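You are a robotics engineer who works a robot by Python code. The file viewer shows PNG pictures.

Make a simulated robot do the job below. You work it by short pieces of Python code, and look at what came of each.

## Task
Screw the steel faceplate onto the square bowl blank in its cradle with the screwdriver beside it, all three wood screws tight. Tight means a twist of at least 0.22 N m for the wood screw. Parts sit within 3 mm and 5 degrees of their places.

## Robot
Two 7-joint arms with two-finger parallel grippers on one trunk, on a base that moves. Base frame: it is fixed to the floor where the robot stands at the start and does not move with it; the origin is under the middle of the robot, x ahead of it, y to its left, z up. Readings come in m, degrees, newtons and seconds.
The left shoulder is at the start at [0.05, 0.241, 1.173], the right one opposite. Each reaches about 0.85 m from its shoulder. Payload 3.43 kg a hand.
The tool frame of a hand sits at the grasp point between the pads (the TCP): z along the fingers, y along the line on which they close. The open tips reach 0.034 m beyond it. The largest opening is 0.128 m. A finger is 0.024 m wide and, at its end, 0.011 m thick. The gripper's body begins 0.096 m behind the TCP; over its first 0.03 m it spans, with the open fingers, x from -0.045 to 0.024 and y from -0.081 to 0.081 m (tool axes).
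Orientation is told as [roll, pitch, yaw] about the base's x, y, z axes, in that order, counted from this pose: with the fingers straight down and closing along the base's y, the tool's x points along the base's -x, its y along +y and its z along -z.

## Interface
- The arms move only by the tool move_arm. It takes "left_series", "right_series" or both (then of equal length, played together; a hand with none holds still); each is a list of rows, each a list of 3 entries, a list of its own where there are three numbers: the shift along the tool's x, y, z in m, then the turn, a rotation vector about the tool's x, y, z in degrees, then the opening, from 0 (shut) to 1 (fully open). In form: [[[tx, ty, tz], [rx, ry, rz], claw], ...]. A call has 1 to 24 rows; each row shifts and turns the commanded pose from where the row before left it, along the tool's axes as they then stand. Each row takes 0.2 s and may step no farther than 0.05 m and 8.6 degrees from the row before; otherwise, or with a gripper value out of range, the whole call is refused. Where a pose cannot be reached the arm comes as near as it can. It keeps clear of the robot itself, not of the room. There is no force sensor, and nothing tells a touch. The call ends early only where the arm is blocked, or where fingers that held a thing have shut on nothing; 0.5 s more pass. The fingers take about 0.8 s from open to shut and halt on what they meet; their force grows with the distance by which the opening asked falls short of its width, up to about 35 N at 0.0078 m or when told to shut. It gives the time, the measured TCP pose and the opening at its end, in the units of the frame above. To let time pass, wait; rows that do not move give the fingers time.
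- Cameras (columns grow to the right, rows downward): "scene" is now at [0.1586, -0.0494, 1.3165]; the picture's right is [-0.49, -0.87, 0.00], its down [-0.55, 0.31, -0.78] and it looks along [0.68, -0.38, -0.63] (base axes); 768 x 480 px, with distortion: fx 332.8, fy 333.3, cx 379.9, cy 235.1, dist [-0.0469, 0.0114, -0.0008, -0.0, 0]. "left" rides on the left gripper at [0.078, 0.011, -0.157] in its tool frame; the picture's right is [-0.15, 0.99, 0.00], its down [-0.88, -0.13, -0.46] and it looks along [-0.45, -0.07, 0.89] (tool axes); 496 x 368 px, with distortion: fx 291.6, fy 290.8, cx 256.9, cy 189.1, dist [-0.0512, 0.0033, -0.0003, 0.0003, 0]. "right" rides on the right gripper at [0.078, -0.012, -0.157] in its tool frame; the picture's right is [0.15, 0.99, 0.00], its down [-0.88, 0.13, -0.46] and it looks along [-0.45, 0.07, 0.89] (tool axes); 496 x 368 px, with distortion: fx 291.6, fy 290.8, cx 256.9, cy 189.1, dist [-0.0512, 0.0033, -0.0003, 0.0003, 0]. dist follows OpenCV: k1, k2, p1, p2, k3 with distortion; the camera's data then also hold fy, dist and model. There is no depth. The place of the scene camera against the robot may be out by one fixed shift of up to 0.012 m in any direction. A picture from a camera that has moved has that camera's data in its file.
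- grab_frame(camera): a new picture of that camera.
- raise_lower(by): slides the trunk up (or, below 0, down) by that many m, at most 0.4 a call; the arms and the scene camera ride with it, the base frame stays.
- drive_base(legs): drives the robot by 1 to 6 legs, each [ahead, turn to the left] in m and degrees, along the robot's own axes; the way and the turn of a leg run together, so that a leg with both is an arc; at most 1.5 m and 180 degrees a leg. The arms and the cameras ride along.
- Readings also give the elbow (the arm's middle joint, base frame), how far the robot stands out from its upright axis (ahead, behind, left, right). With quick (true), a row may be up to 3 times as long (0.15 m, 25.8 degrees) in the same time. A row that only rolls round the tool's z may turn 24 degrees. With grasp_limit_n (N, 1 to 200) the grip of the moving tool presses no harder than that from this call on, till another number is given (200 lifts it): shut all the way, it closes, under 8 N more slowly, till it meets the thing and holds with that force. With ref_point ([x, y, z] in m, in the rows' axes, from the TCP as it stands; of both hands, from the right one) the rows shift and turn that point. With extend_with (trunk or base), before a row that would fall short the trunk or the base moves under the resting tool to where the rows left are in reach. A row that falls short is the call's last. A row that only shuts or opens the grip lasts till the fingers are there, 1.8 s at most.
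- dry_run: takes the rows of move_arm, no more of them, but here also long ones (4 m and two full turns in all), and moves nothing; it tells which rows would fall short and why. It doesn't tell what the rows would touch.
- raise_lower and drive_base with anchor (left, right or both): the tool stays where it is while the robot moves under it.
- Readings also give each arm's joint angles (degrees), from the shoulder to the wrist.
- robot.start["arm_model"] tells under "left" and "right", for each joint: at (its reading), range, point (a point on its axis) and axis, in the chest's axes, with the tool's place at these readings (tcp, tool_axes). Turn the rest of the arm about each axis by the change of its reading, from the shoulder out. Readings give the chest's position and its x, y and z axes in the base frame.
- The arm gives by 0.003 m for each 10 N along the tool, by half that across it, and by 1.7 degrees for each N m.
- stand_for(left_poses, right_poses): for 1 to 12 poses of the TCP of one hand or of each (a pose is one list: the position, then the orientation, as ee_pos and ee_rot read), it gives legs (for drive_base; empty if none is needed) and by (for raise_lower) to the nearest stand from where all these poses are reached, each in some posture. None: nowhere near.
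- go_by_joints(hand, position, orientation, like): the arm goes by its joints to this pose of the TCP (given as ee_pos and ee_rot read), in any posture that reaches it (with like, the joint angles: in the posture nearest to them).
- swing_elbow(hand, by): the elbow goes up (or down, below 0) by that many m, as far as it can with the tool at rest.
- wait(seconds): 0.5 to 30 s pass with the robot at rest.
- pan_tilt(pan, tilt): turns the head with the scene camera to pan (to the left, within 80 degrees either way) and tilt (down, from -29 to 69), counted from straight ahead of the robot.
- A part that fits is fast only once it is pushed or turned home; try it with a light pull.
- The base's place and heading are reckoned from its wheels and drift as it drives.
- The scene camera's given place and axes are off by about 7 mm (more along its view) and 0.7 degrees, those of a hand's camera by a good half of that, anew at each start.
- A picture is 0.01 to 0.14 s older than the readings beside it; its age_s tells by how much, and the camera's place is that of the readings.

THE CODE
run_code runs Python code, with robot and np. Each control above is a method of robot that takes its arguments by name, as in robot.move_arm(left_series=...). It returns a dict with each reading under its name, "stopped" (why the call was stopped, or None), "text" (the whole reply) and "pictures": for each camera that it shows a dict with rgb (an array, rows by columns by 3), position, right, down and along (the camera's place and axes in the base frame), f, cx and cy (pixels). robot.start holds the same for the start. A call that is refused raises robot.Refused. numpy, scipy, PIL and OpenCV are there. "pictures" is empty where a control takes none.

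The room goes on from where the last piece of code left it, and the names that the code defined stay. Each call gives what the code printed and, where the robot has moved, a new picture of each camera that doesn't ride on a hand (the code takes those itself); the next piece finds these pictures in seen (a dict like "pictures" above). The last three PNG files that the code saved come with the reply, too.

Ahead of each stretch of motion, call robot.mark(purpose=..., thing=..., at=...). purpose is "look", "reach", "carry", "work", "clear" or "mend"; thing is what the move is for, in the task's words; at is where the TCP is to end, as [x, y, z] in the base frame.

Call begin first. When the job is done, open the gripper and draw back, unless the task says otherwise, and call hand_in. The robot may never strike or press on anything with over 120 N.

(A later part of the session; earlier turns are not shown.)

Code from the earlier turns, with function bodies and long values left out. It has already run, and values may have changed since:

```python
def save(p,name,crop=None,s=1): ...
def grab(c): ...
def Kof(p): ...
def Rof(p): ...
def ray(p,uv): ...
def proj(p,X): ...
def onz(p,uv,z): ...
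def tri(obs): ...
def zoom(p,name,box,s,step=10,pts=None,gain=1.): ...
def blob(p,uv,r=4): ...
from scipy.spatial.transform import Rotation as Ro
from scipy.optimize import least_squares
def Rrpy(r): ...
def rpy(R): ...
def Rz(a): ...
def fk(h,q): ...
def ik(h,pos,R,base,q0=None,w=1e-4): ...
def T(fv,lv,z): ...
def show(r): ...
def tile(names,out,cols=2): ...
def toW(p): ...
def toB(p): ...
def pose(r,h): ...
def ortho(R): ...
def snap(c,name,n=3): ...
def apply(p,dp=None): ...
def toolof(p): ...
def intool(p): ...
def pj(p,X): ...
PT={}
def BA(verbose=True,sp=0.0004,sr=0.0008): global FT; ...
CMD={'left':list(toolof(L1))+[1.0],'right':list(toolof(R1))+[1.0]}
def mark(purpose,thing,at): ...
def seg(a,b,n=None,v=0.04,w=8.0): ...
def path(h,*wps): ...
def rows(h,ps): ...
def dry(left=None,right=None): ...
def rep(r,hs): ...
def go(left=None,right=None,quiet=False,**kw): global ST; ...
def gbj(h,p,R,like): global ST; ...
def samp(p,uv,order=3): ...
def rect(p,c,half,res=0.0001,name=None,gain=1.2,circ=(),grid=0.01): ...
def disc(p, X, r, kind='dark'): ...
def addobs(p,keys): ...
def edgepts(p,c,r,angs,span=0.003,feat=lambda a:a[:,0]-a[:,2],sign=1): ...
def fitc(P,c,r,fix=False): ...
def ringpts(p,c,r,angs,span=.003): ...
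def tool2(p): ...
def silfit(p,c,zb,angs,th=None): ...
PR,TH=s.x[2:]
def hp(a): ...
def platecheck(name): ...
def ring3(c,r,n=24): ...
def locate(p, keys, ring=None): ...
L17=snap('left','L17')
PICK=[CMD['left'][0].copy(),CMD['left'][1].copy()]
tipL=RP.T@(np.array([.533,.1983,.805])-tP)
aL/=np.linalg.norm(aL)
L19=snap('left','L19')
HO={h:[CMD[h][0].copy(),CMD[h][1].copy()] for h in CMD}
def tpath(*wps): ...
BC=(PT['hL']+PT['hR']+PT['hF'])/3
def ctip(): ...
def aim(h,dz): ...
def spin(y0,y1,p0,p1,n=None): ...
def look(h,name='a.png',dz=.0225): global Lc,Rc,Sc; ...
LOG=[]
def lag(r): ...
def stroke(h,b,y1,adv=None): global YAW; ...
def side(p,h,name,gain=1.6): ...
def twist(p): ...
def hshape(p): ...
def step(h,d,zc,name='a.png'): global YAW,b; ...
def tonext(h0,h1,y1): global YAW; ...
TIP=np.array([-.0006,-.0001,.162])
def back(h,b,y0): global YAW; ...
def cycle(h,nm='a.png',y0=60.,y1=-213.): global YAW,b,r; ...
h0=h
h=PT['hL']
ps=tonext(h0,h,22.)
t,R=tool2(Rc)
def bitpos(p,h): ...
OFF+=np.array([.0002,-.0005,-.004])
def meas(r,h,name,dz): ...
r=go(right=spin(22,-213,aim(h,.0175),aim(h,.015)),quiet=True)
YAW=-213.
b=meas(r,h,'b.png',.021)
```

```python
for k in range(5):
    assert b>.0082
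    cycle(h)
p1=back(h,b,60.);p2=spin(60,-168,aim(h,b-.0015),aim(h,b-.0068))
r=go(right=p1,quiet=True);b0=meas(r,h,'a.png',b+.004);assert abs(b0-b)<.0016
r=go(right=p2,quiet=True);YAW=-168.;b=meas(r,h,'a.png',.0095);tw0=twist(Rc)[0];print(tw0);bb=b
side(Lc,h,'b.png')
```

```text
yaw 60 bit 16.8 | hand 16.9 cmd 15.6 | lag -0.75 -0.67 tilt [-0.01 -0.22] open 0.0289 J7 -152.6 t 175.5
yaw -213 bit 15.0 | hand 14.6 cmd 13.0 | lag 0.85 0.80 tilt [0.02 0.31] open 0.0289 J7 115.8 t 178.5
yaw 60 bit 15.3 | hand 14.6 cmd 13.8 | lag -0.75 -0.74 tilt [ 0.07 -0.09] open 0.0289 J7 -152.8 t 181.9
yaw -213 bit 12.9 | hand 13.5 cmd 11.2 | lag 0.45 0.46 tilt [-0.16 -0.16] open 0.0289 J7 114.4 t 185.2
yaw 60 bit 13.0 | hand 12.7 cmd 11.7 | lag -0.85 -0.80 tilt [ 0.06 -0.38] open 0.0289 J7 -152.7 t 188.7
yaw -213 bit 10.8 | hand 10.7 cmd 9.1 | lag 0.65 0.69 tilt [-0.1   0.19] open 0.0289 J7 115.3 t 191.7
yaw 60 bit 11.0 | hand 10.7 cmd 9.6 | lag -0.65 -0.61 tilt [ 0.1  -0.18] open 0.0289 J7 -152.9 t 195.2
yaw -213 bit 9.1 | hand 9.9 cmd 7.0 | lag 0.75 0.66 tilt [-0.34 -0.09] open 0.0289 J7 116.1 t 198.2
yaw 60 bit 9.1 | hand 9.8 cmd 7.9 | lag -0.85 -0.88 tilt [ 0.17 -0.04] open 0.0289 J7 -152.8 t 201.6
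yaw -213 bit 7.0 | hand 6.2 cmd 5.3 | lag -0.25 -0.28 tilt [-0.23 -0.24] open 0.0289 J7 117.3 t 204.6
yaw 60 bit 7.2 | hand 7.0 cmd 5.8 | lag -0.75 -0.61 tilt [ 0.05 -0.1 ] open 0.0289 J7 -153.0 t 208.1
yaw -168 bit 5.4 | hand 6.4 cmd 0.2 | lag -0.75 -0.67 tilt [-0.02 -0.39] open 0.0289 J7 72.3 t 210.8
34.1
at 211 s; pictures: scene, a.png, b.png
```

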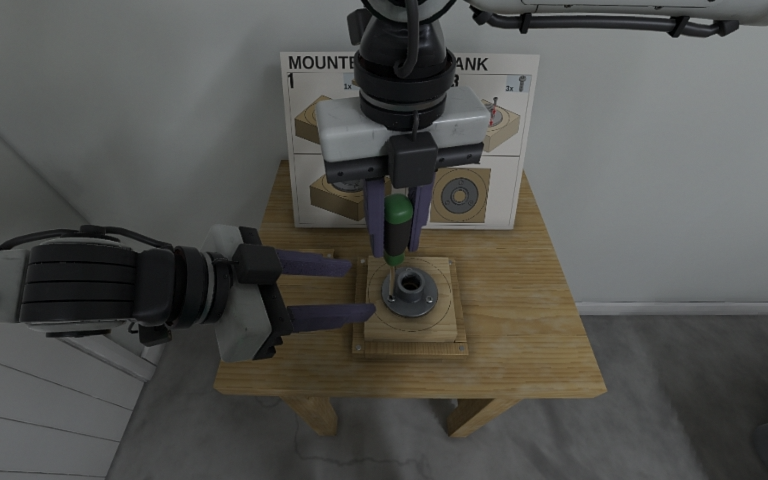

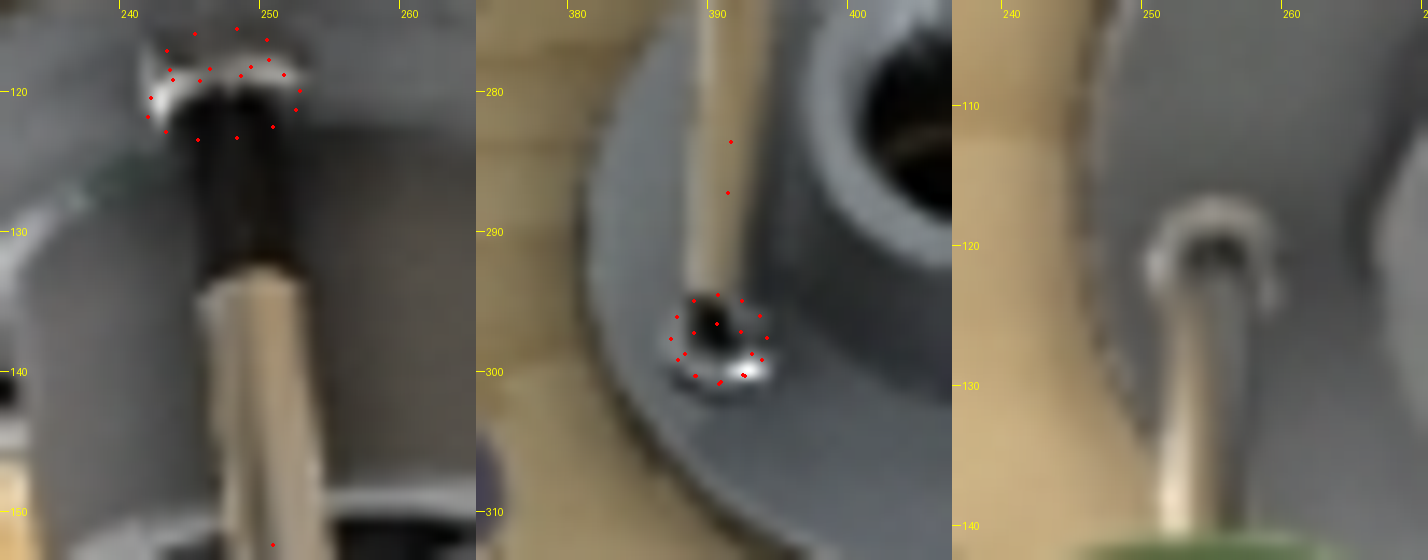

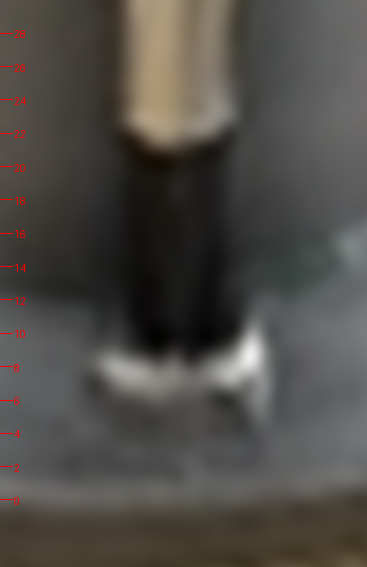

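```python
zc=(ctip()+OFF-h)[2]
for d in(15,12,7):
    tw,lg,b,r=step(h,d,zc)
    if r['stopped'] or lg>1.2 or b>bb+.0007: break
side(Lc,h,'b.png')
```

```text
yaw -183 bit 5.3 | hand 6.3 cmd 0.2 | lag 0.15 0.15 tilt [-0.13 -0.21] open 0.0289 J7 86.4 t 211.4
   twist (33.9, [15.46, -0.58, 0.07], 0.67) [107.8, 17.3, -95.0, 102.1, -73.1, 86.8, 86.4]
yaw -195 bit 5.2 | hand 5.8 cmd 0.2 | lag 1.05 1.00 tilt [ 0.19 -0.17] open 0.0289 J7 97.3 t 211.9
   twist (34.6, [15.42, -0.53, 0.19], 0.6) [108.5, 17.0, -95.8, 101.9, -72.5, 86.3, 97.3]
yaw -202 bit 5.1 | hand 5.0 cmd 0.2 | lag 1.55 1.64 tilt [-0.36  0.18] open 0.0292 J7 103.9 t 212.6
   twist (35.6, [14.79, 0.3, 0.13], 0.61) [109.0, 17.4, -96.2, 102.7, -72.6, 85.5, 103.9]
at 213 s; pictures: scene, a.png, b.png
```

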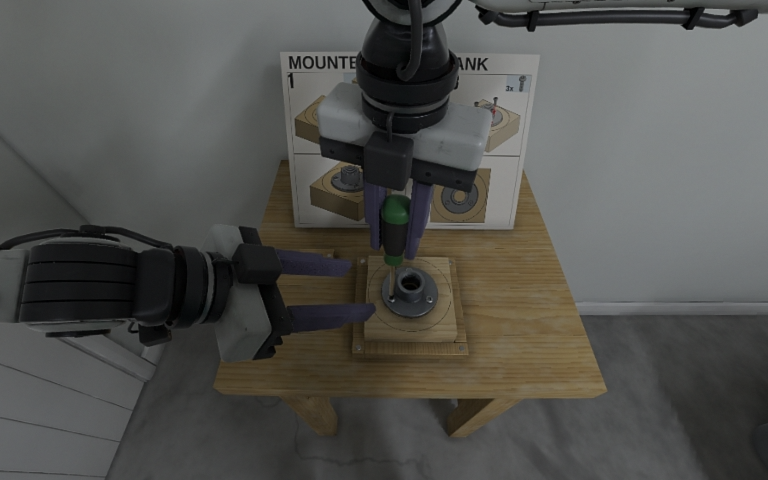

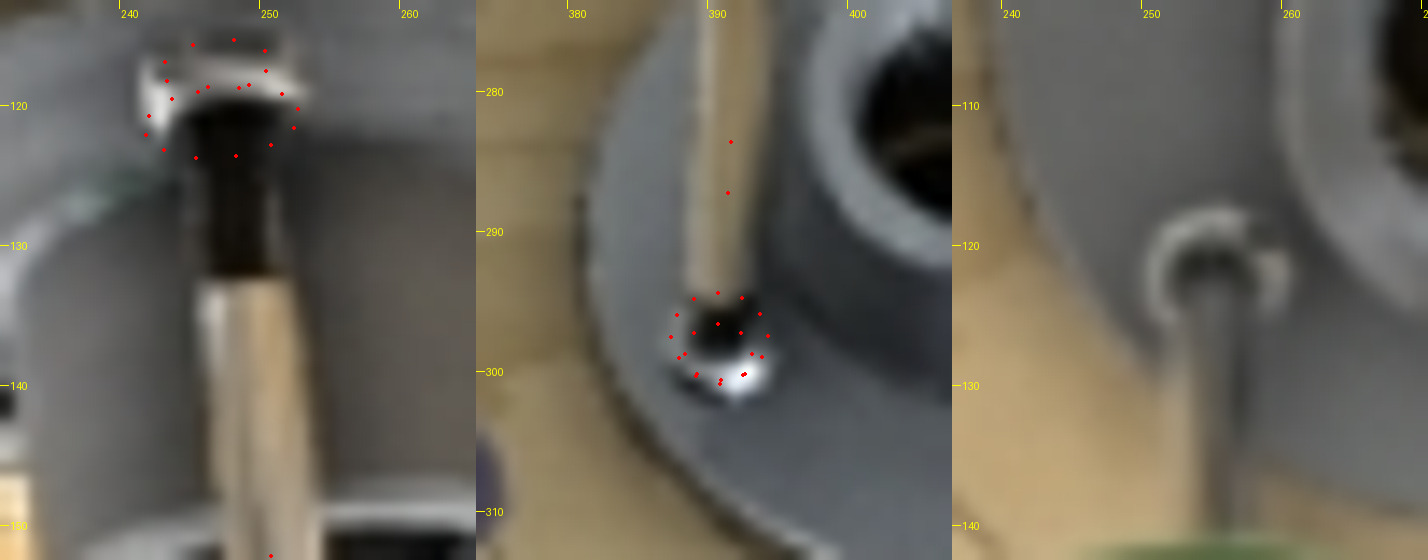

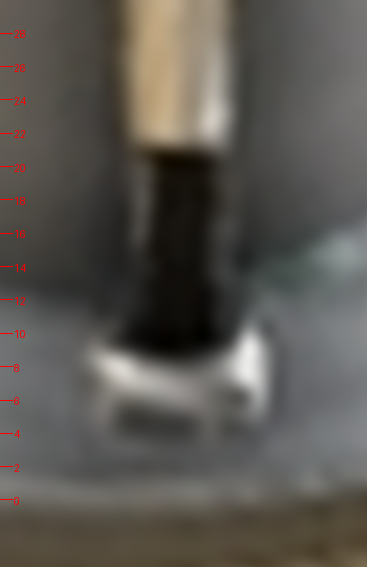

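```python
ps=spin(YAW,YAW+5,ctip(),aim(h,.005),1)+spin(YAW+5,YAW+5,aim(h,.005),aim(h,.018),1)+spin(YAW+5,YAW+13,aim(h,.018),aim(h,.048),1)
y0=YAW+13;t0=aim(h,.048);t1=HO['right'][0]+HO['right'][1]@TIP+[0,0,.0045]
n=12
for k in range(1,n+1):
    s=k/n;R=Ro.from_euler('x',60*s,degrees=True).as_matrix()@Rrpy([0,0,y0*(1-s)]);u=s**1.4
    ps.append([t0+(t1-t0)*np.array([u,u,s])-R@TIP,R,0.])
preL=HO['left'][0]+HO['left'][1]@np.array([0,0,-.035])+[0,0,.004]
pl=path('left',dict(p=[.39,.065,.995],R=Rrpy([0,-54,-80]),o=.045,n=4),dict(p=preL,R=HO['left'][1],o=.03,n=4))
pl+=[pl[-1]]*(len(ps)-len(pl));cl=[]
for (a,Ra,o),(c,Rc_,_) in zip(pl,ps):
    F=np.array([a+Ra@[x,sy*(o*.064+.006),z] for x in(-.012,0,.012) for sy in(-1,1) for z in np.linspace(-.09,.034,14)])
    S=np.array([c+Rc_@[0,0,z] for z in np.linspace(0,.162,30)]);cl.append(np.linalg.norm(F[:,None]-S,axis=2).min())
print(np.round(cl,3));assert min(cl)>.012
mark('carry','screwdriver',HO['right'][0])
r=go(left=pl[:3],right=ps[:3]);assert not r['stopped']
Rt=snap('right','Rt');locate(Rt,['nFL','nFR'],range(-70,70,6))
r=go(left=pl[3:],right=ps[3:],quick=True)
L24=snap('left','L24');R19=snap('right','R19');S7=snap('scene','S7');locate(S7,['nNR','nNL'],range(120,240,6))
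t,R=pose(r,'right');t=(t+toolof(R19)[0])/2;tl,Rl=pose(r,'left');tl=(tl+toolof(L24)[0])/2
print('tip in left tool',Rl.T@(t+R@TIP-tl),'axis',Rl.T@-R[:,2],'wanted',tipL+[0,0,.035]-HO['left'][1].T@[0,0,.004],aL)
mod=np.array([t+R@(TIP*s) for s in(1,.9,.38)])
zoom(L24,'x0.png',(190,20,330,200),4,gain=1.6,pts=pj(L24,mod));zoom(R19,'x1.png',(190,80,330,260),4,gain=1.4,pts=pj(intool(R19),TIP));zoom(S7,'x2.png',(310,150,450,330),4,gain=1.8,pts=pj(S7,mod));tile(['x0.png','x1.png','x2.png'],'a.png',3)
rect(Rt,BC+[0,0,.006],.05,name='b.png',gain=1.4,circ=[(PT[k][:2],.005) for k in('hL','hR','hF')]+[(BC[:2],.0413)])
```

```text
[0.048 0.047 0.048 0.054 0.052 0.05  0.047 0.044 0.043 0.041 0.038 0.035
 0.032 0.031 0.03 ]
left t=213.9 [0.3828 0.0608 0.9831] [ -0.1 -52.9 -75.9] err mm [ 0.3 -0.5  1.9] open 0.049 q [97.6, 63.1, -109.1, 130.8, 99.6, -26.6, -18.5] chest z 1.1731
right t=213.9 [ 0.3888 -0.0188  1.0555] [  0.    0.1 170.2] err mm [ 0.9  0.6 -8.4] open 0.0287 q [111.5, 17.1, -92.2, 100.2, -69.3, 90.7, 92.5] chest z 1.1731
left t=216.7 [0.4046 0.0491 1.0078] [ -0.2 -56.4 -89.9] err mm [-0.4 -0.1 -0.5] open 0.0304 q [91.1, 57.4, -97.9, 116.4, 129.7, -39.4, -53.3] chest z 1.1728
right t=216.7 [ 0.4079 -0.0768  1.0035] [60.1  0.1 -0.9] err mm [ 3.7 -2.5 -9.1] open 0.0287 q [56.4, 59.2, -59.3, 115.5, -61.8, 52.9, -140.7] chest z 1.1728
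tip in left tool [0.0796 0.0051 0.0345] axis [-0.8949 -0.0127  0.4461] wanted [ 0.0755 -0.      0.0321] [-0.8944  0.      0.4473]
at 217 s; pictures: scene, a.png, b.png
```

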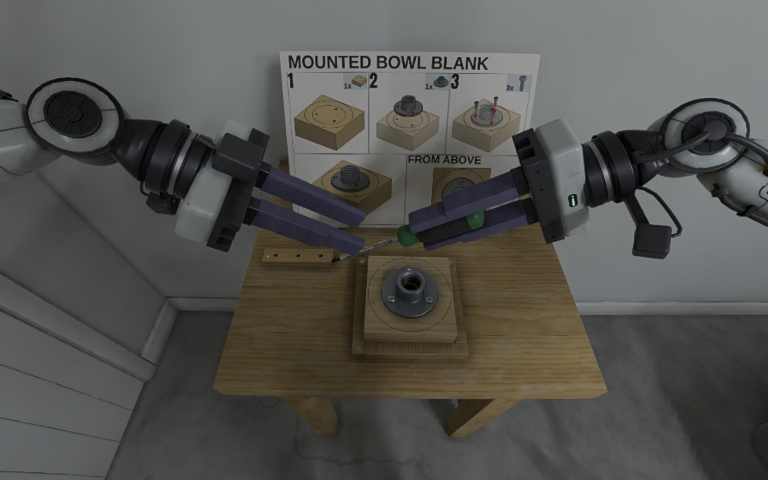

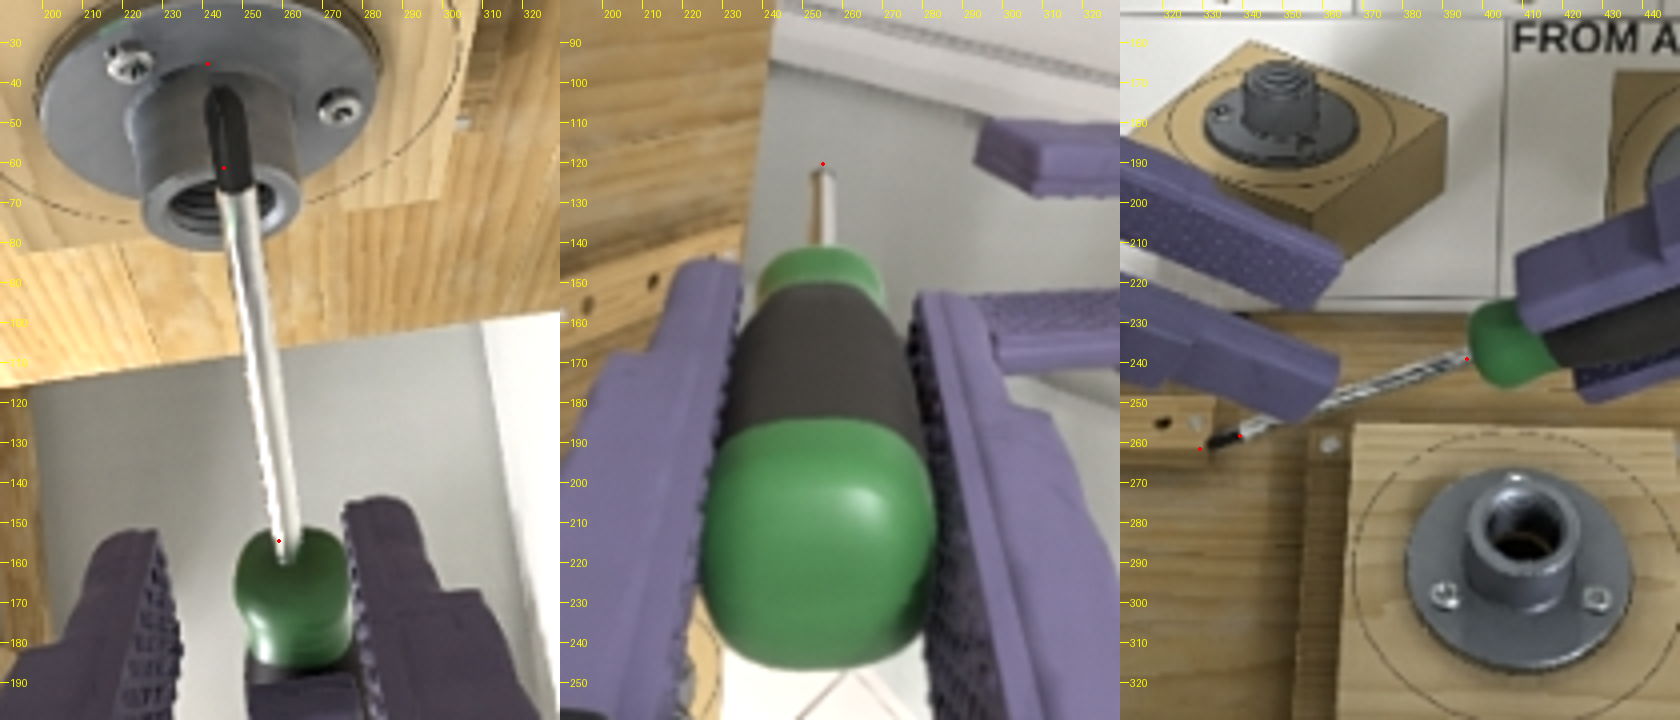

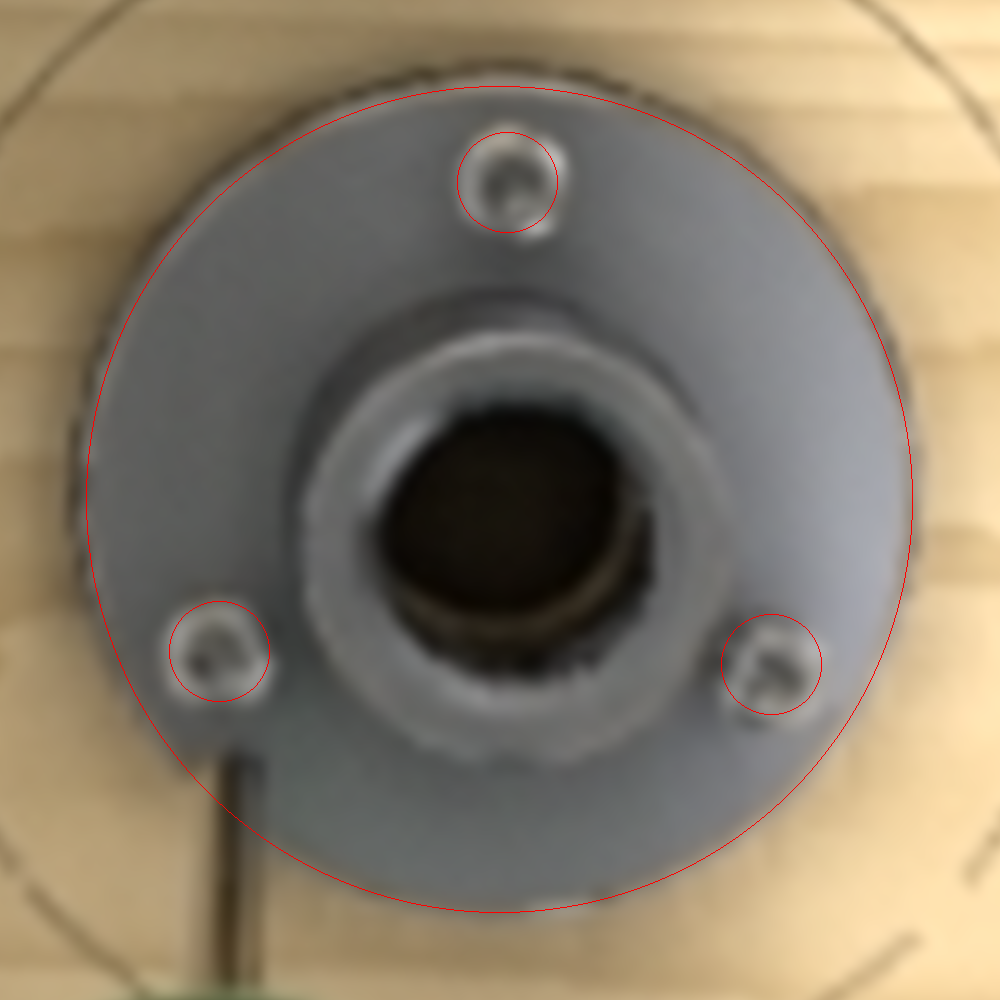

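```python
tl,Rl=toolof(L24)
A,e1=tri([(L24,(244.3,40.5)),(S7,(331,261))]);Bq,e2=tri([(L24,(261.3,158.5)),(S7,(398,238.3))])
Al=Rl.T@(A-tl);Bl=Rl.T@(Bq-tl);print(Al,Bl,e1,e2,np.linalg.norm(Al-Bl))
a=(Bl-Al)/np.linalg.norm(Bl-Al);ax=np.cross(aL,a);print(np.degrees(ax));assert np.linalg.norm(ax)<.07
Q=Ro.from_rotvec(ax*.7).as_matrix();dl=(Al+.085*a)-Q@(tipL+.085*aL);print(dl)
assert np.linalg.norm(dl-[.004,.005,.037])<.006
pL,RL=CMD['left'][:2]
mark('reach','screwdriver',pL+RL@dl)
r=go(left=path('left',dict(p=pL+RL@(dl-[0,0,.014]),R=RL@Q,o=.022,n=1),dict(p=pL+RL@dl,o=.018,n=2),dict(o=0,n=1)))
L25=snap('left','L25');S8=snap('scene','S8');rep(r,['right'])
zoom(L25,'x0.png',(190,20,330,200),4,gain=1.6,pts=[(232,51)]);zoom(S8,'x1.png',(310,150,450,330),4,gain=1.8);tile(['x0.png','x1.png'],'a.png')
```

```text
[0.0774 0.005  0.0352] [-0.0133  0.0029  0.0794] [[-0.8, -0.5], [0.1, -0.4]] [[-0.7, -0.4], [0.1, -0.6]] 0.10095959568000952
[ 0.5191 -0.5458  1.038 ]
[0.0051 0.0035 0.0395]
left t=218.2 [0.4088 0.0179 0.9827] [  0.7 -56.8 -91. ] err mm [ 0.3 -1.2  0.4] open 0.0049 q [87.8, 51.6, -99.0, 114.4, 126.3, -34.3, -52.5] chest z 1.1727
right t=218.2 [ 0.4058 -0.0772  1.0025] [60.1  0.2 -0.7] err mm [  1.6  -2.9 -10.1] open 0.0287 q [56.5, 59.2, -59.4, 115.6, -61.9, 53.0, -140.4] chest z 1.1727
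at 218 s; pictures: scene, a.png
```

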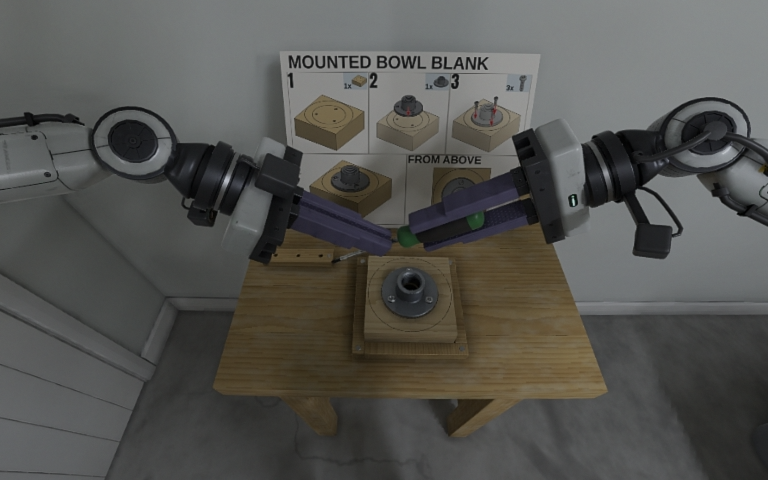

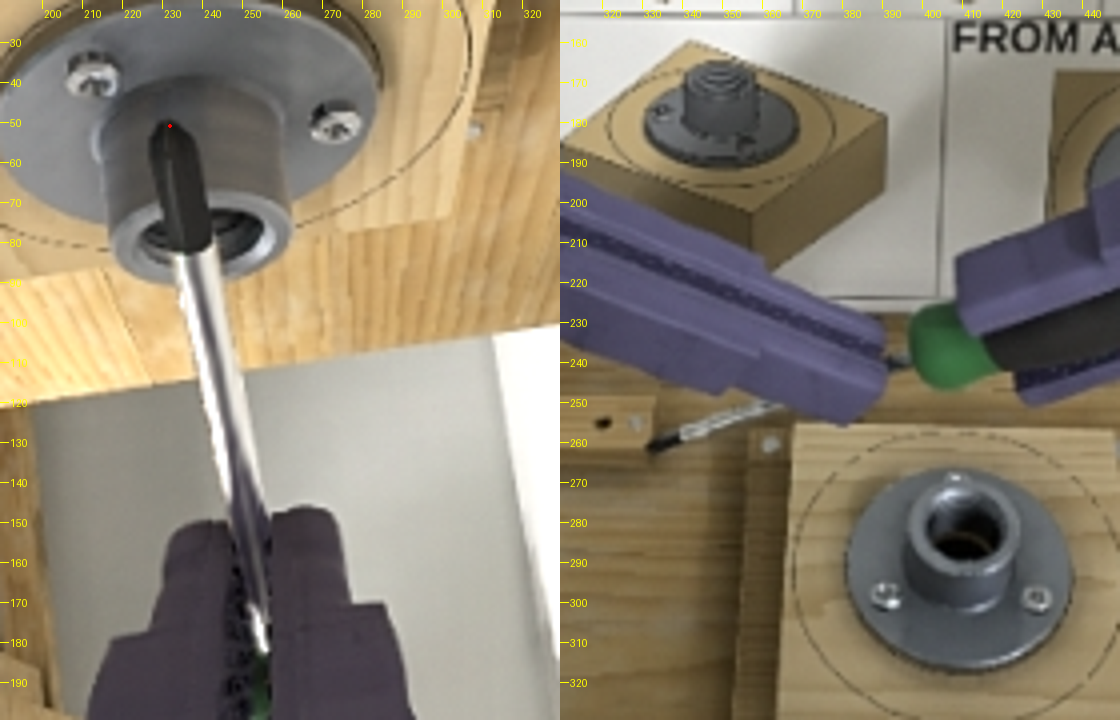

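```python
p0,R_=CMD['right'][:2]
mark('clear','screwdriver',p0+R_@[0,0,-.14])
r=go(right=path('right',dict(o=.056,n=1),dict(p=p0+R_@[0,0,-.14],o=.08,n=4)));assert .003<r['left_opening']<.007 and not r['stopped']
L26=snap('left','L26');S9=snap('scene','S9')
dd=np.abs(L26['rgb'][52:80,226:242].mean(2)-L25['rgb'][52:80,226:242].mean(2)).mean();print(dd)
zoom(L26,'x0.png',(190,20,330,200),4,gain=1.6,pts=[(232,51)]);zoom(S9,'x1.png',(320,150,500,330),4,gain=1.8);tile(['x0.png','x1.png'],'a.png')
assert dd<12
mark('carry','screwdriver',PICK[0])
pl=path('left',dict(p=[.49,.197,.96],R=Rrpy([0,-35,-2]),n=12),dict(p=[.56,.199,.91],R=PICK[1],n=2),dict(p=PICK[0]+[-.004,0,.022],n=2))
r=go(left=pl)
L27=snap('left','L27')
zoom(L19,'x0.png',(170,0,330,200),4,gain=1.5);zoom(L27,'x1.png',(170,0,330,200),4,gain=1.5);tile(['x0.png','x1.png'],'b.png')
```

```text
right t=220.5 [ 0.404  -0.1961  1.0745] [60.  -0.1 -1. ] err mm [-0.2 -0.6 -8.1] open 0.0802 q [56.7, 74.4, -47.5, 109.4, -43.4, 70.1, -151.9] chest z 1.1727
5.190972222222222
left t=224.2 [0.5952 0.1957 0.8566] [  0.  -29.8  -1.7] err mm [ 1.2 -1.8 -1.6] open 0.0049 q [94.5, 37.4, -116.6, 94.6, 61.1, -51.9, 70.5] chest z 1.1732
at 224 s; pictures: scene, a.png, b.png
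```

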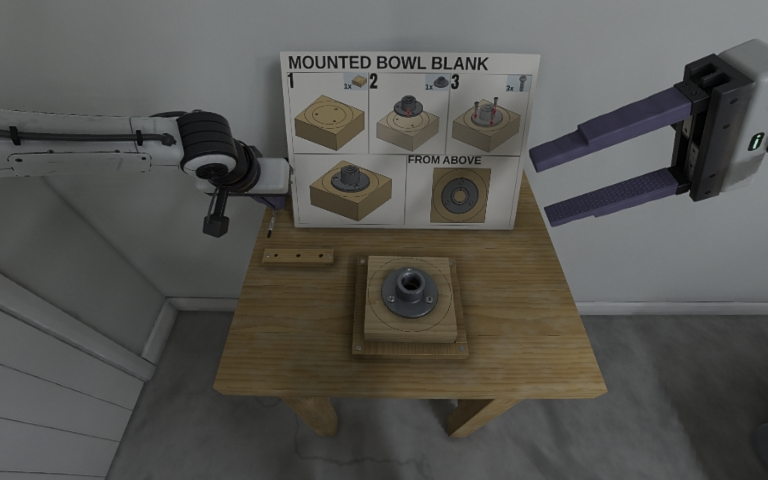

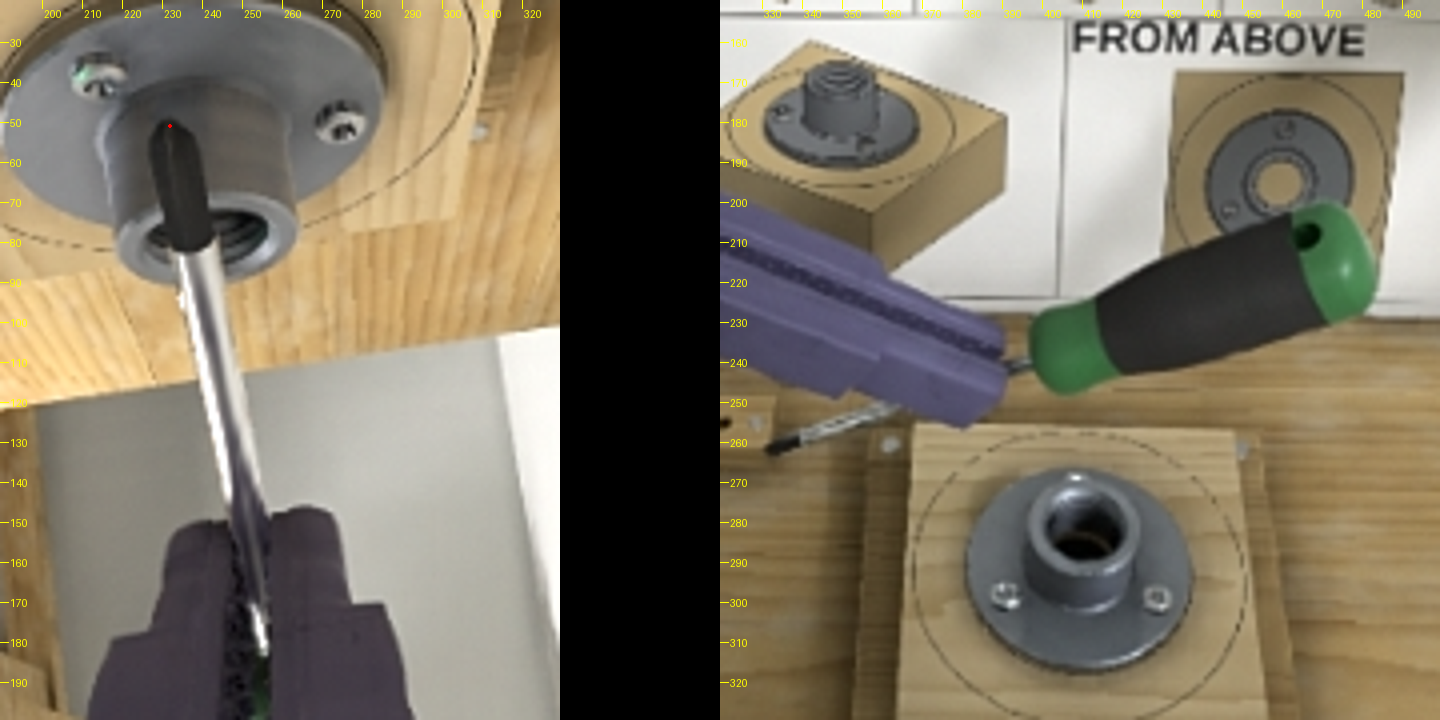

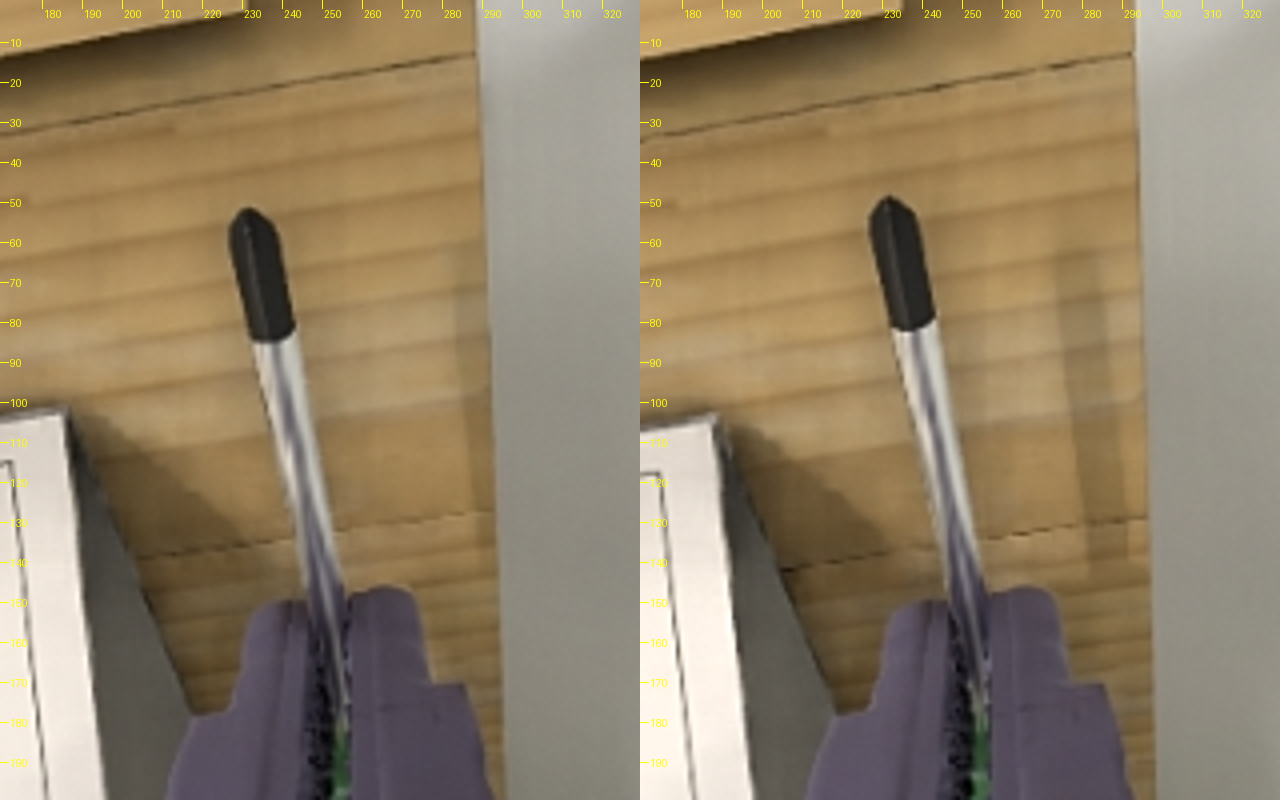

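```python
g=PICK[0]+[0,.0012,.0013]
r=go(left=path('left',dict(p=g+[0,0,.005],n=2),dict(p=g,n=2)))
mark('clear','screwdriver',[.47,.2,.98])
r=go(left=path('left',dict(o=.018,n=1)))
L28=snap('left','L28');robot.wait(seconds=1);L29=snap('left','L29')
zoom(L17,'x0.png',(190,0,330,280),3,gain=1.5);zoom(L28,'x1.png',(190,0,330,280),3,gain=1.5);zoom(L29,'x2.png',(190,0,330,280),3,gain=1.5);tile(['x0.png','x1.png','x2.png'],'a.png',3)
```

```text
left t=225.3 [0.5987 0.1974 0.8378] [ -0.1 -30.2  -1.9] err mm [ 0.7 -1.3  0.3] open 0.0049 q [91.9, 36.9, -116.7, 92.6, 58.5, -50.0, 71.3] chest z 1.1726
left t=226.0 [0.5982 0.198  0.8378] [ -0.1 -29.8  -1.9] err mm [ 0.2 -0.7  0.3] open 0.0177 q [91.8, 36.7, -116.7, 92.1, 59.3, -49.9, 70.6] chest z 1.1725
at 227 s; pictures: scene, a.png
```

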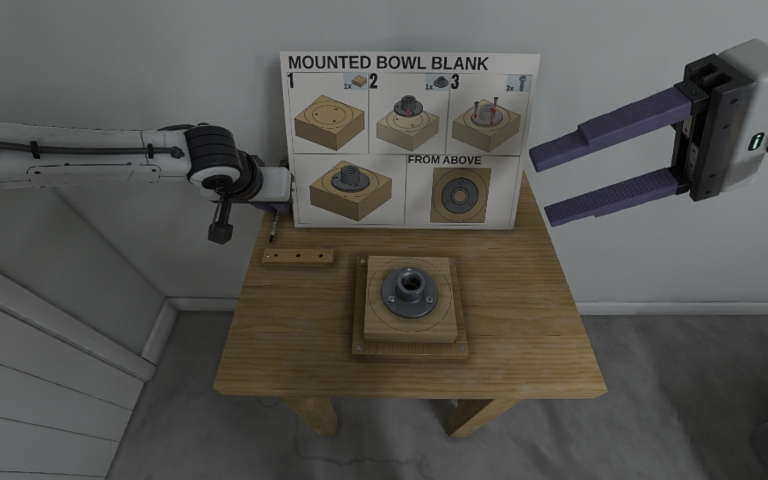

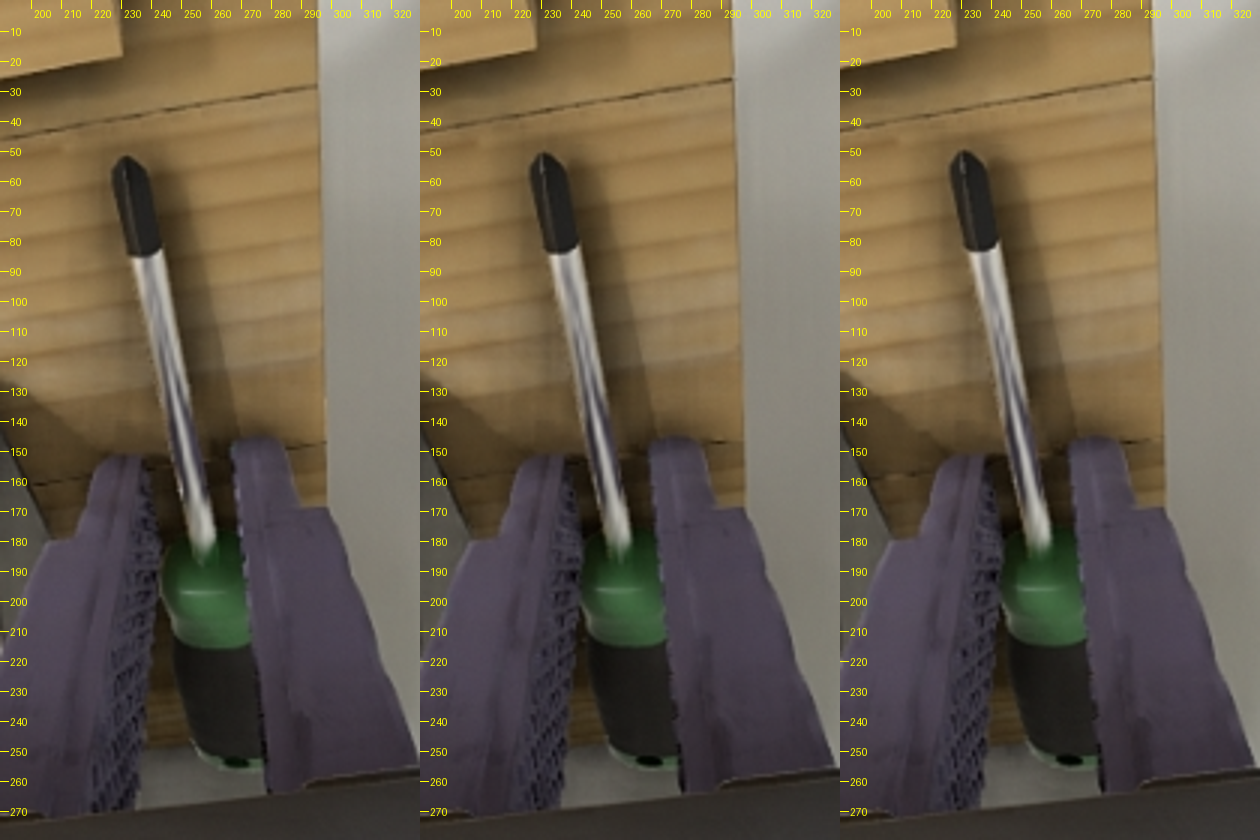

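```python
r=go(left=path('left',dict(p=g+[-.018,0,.035],n=2),dict(p=[.54,.2,.925],o=.03,n=2),dict(p=[.47,.2,.98],o=.08,n=3)))
S10=snap('scene','S10',6);print(locate(S10,['nNR','nNL'],range(0,360,6)))
zoom(S10,'a.png',(240,150,560,370),4,step=20,gain=1.7)
f_=silfit(Rt,BC,BC[2],range(0,360,4));s=least_squares(lambda x:f_([x[0],x[1],PR],TH),BC[:2],loss='cauchy',f_scale=.2);print('plate offset mm',(s.x-BC[:2])*1e3)
```

```text
left t=229.0 [0.471  0.1999 0.9804] [  0.2 -30.2  -2. ] err mm [ 1.  -0.1  0.4] open 0.08 q [112.0, 52.8, -112.4, 127.9, 67.5, -70.1, 78.2] chest z 1.1729
(array([-0.5,  0.2,  0.4, -0.2, -0.3,  0.1]), 0.87)
plate offset mm [ 0.1284 -0.0721]
at 229 s; pictures: scene, a.png
```

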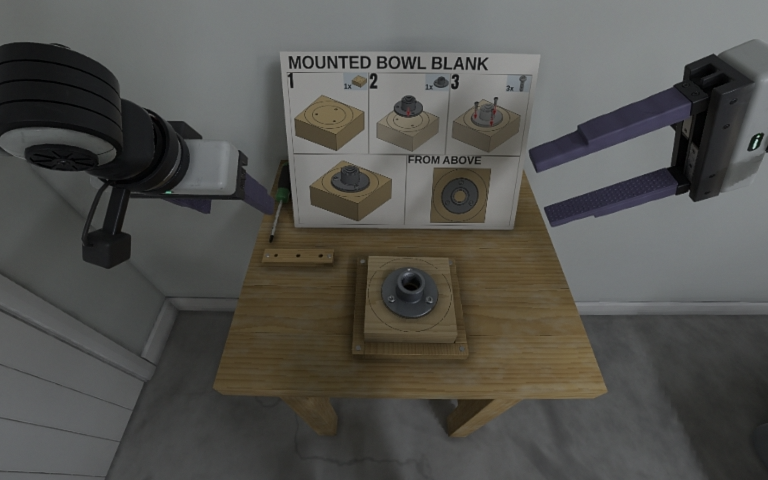

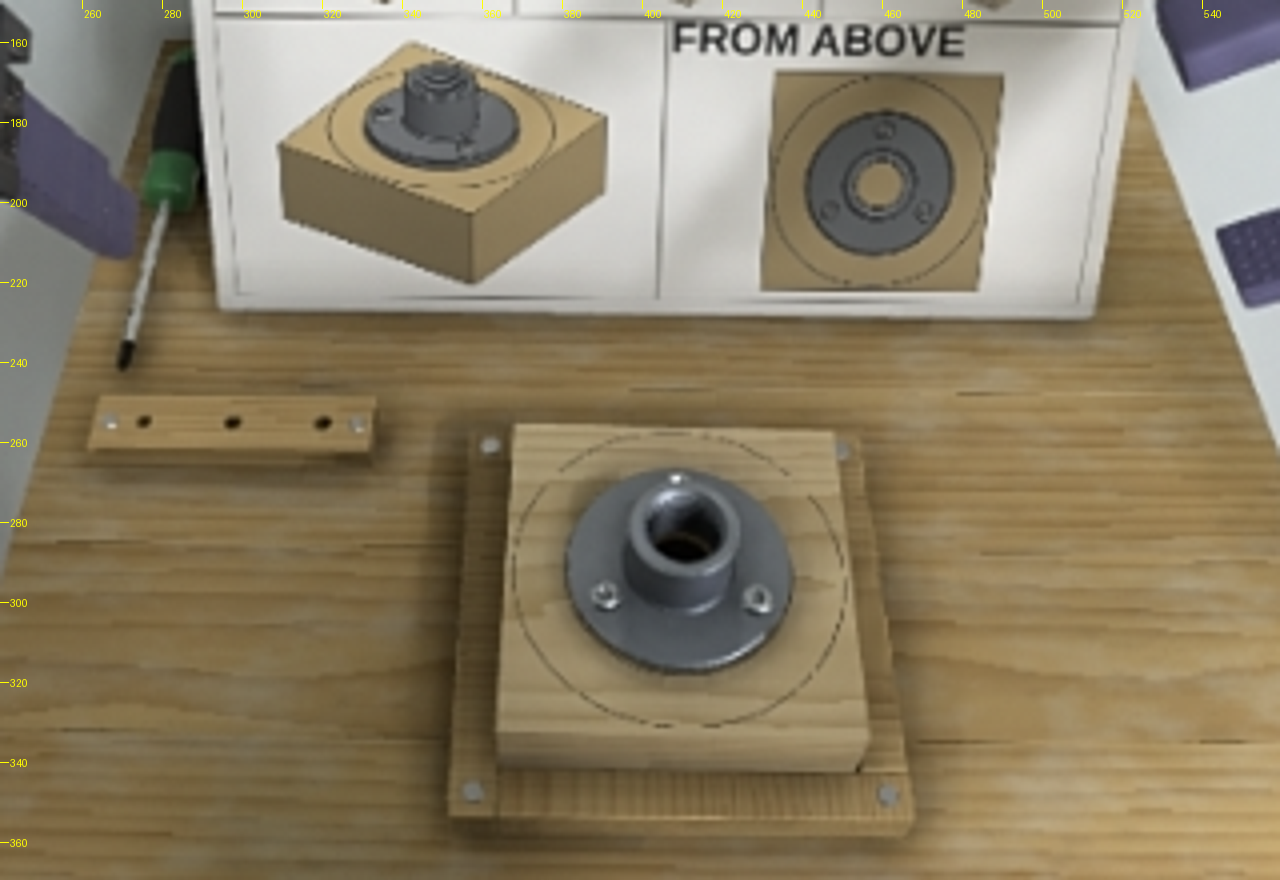

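Request:
hand_in()

```text
Handed in.
```

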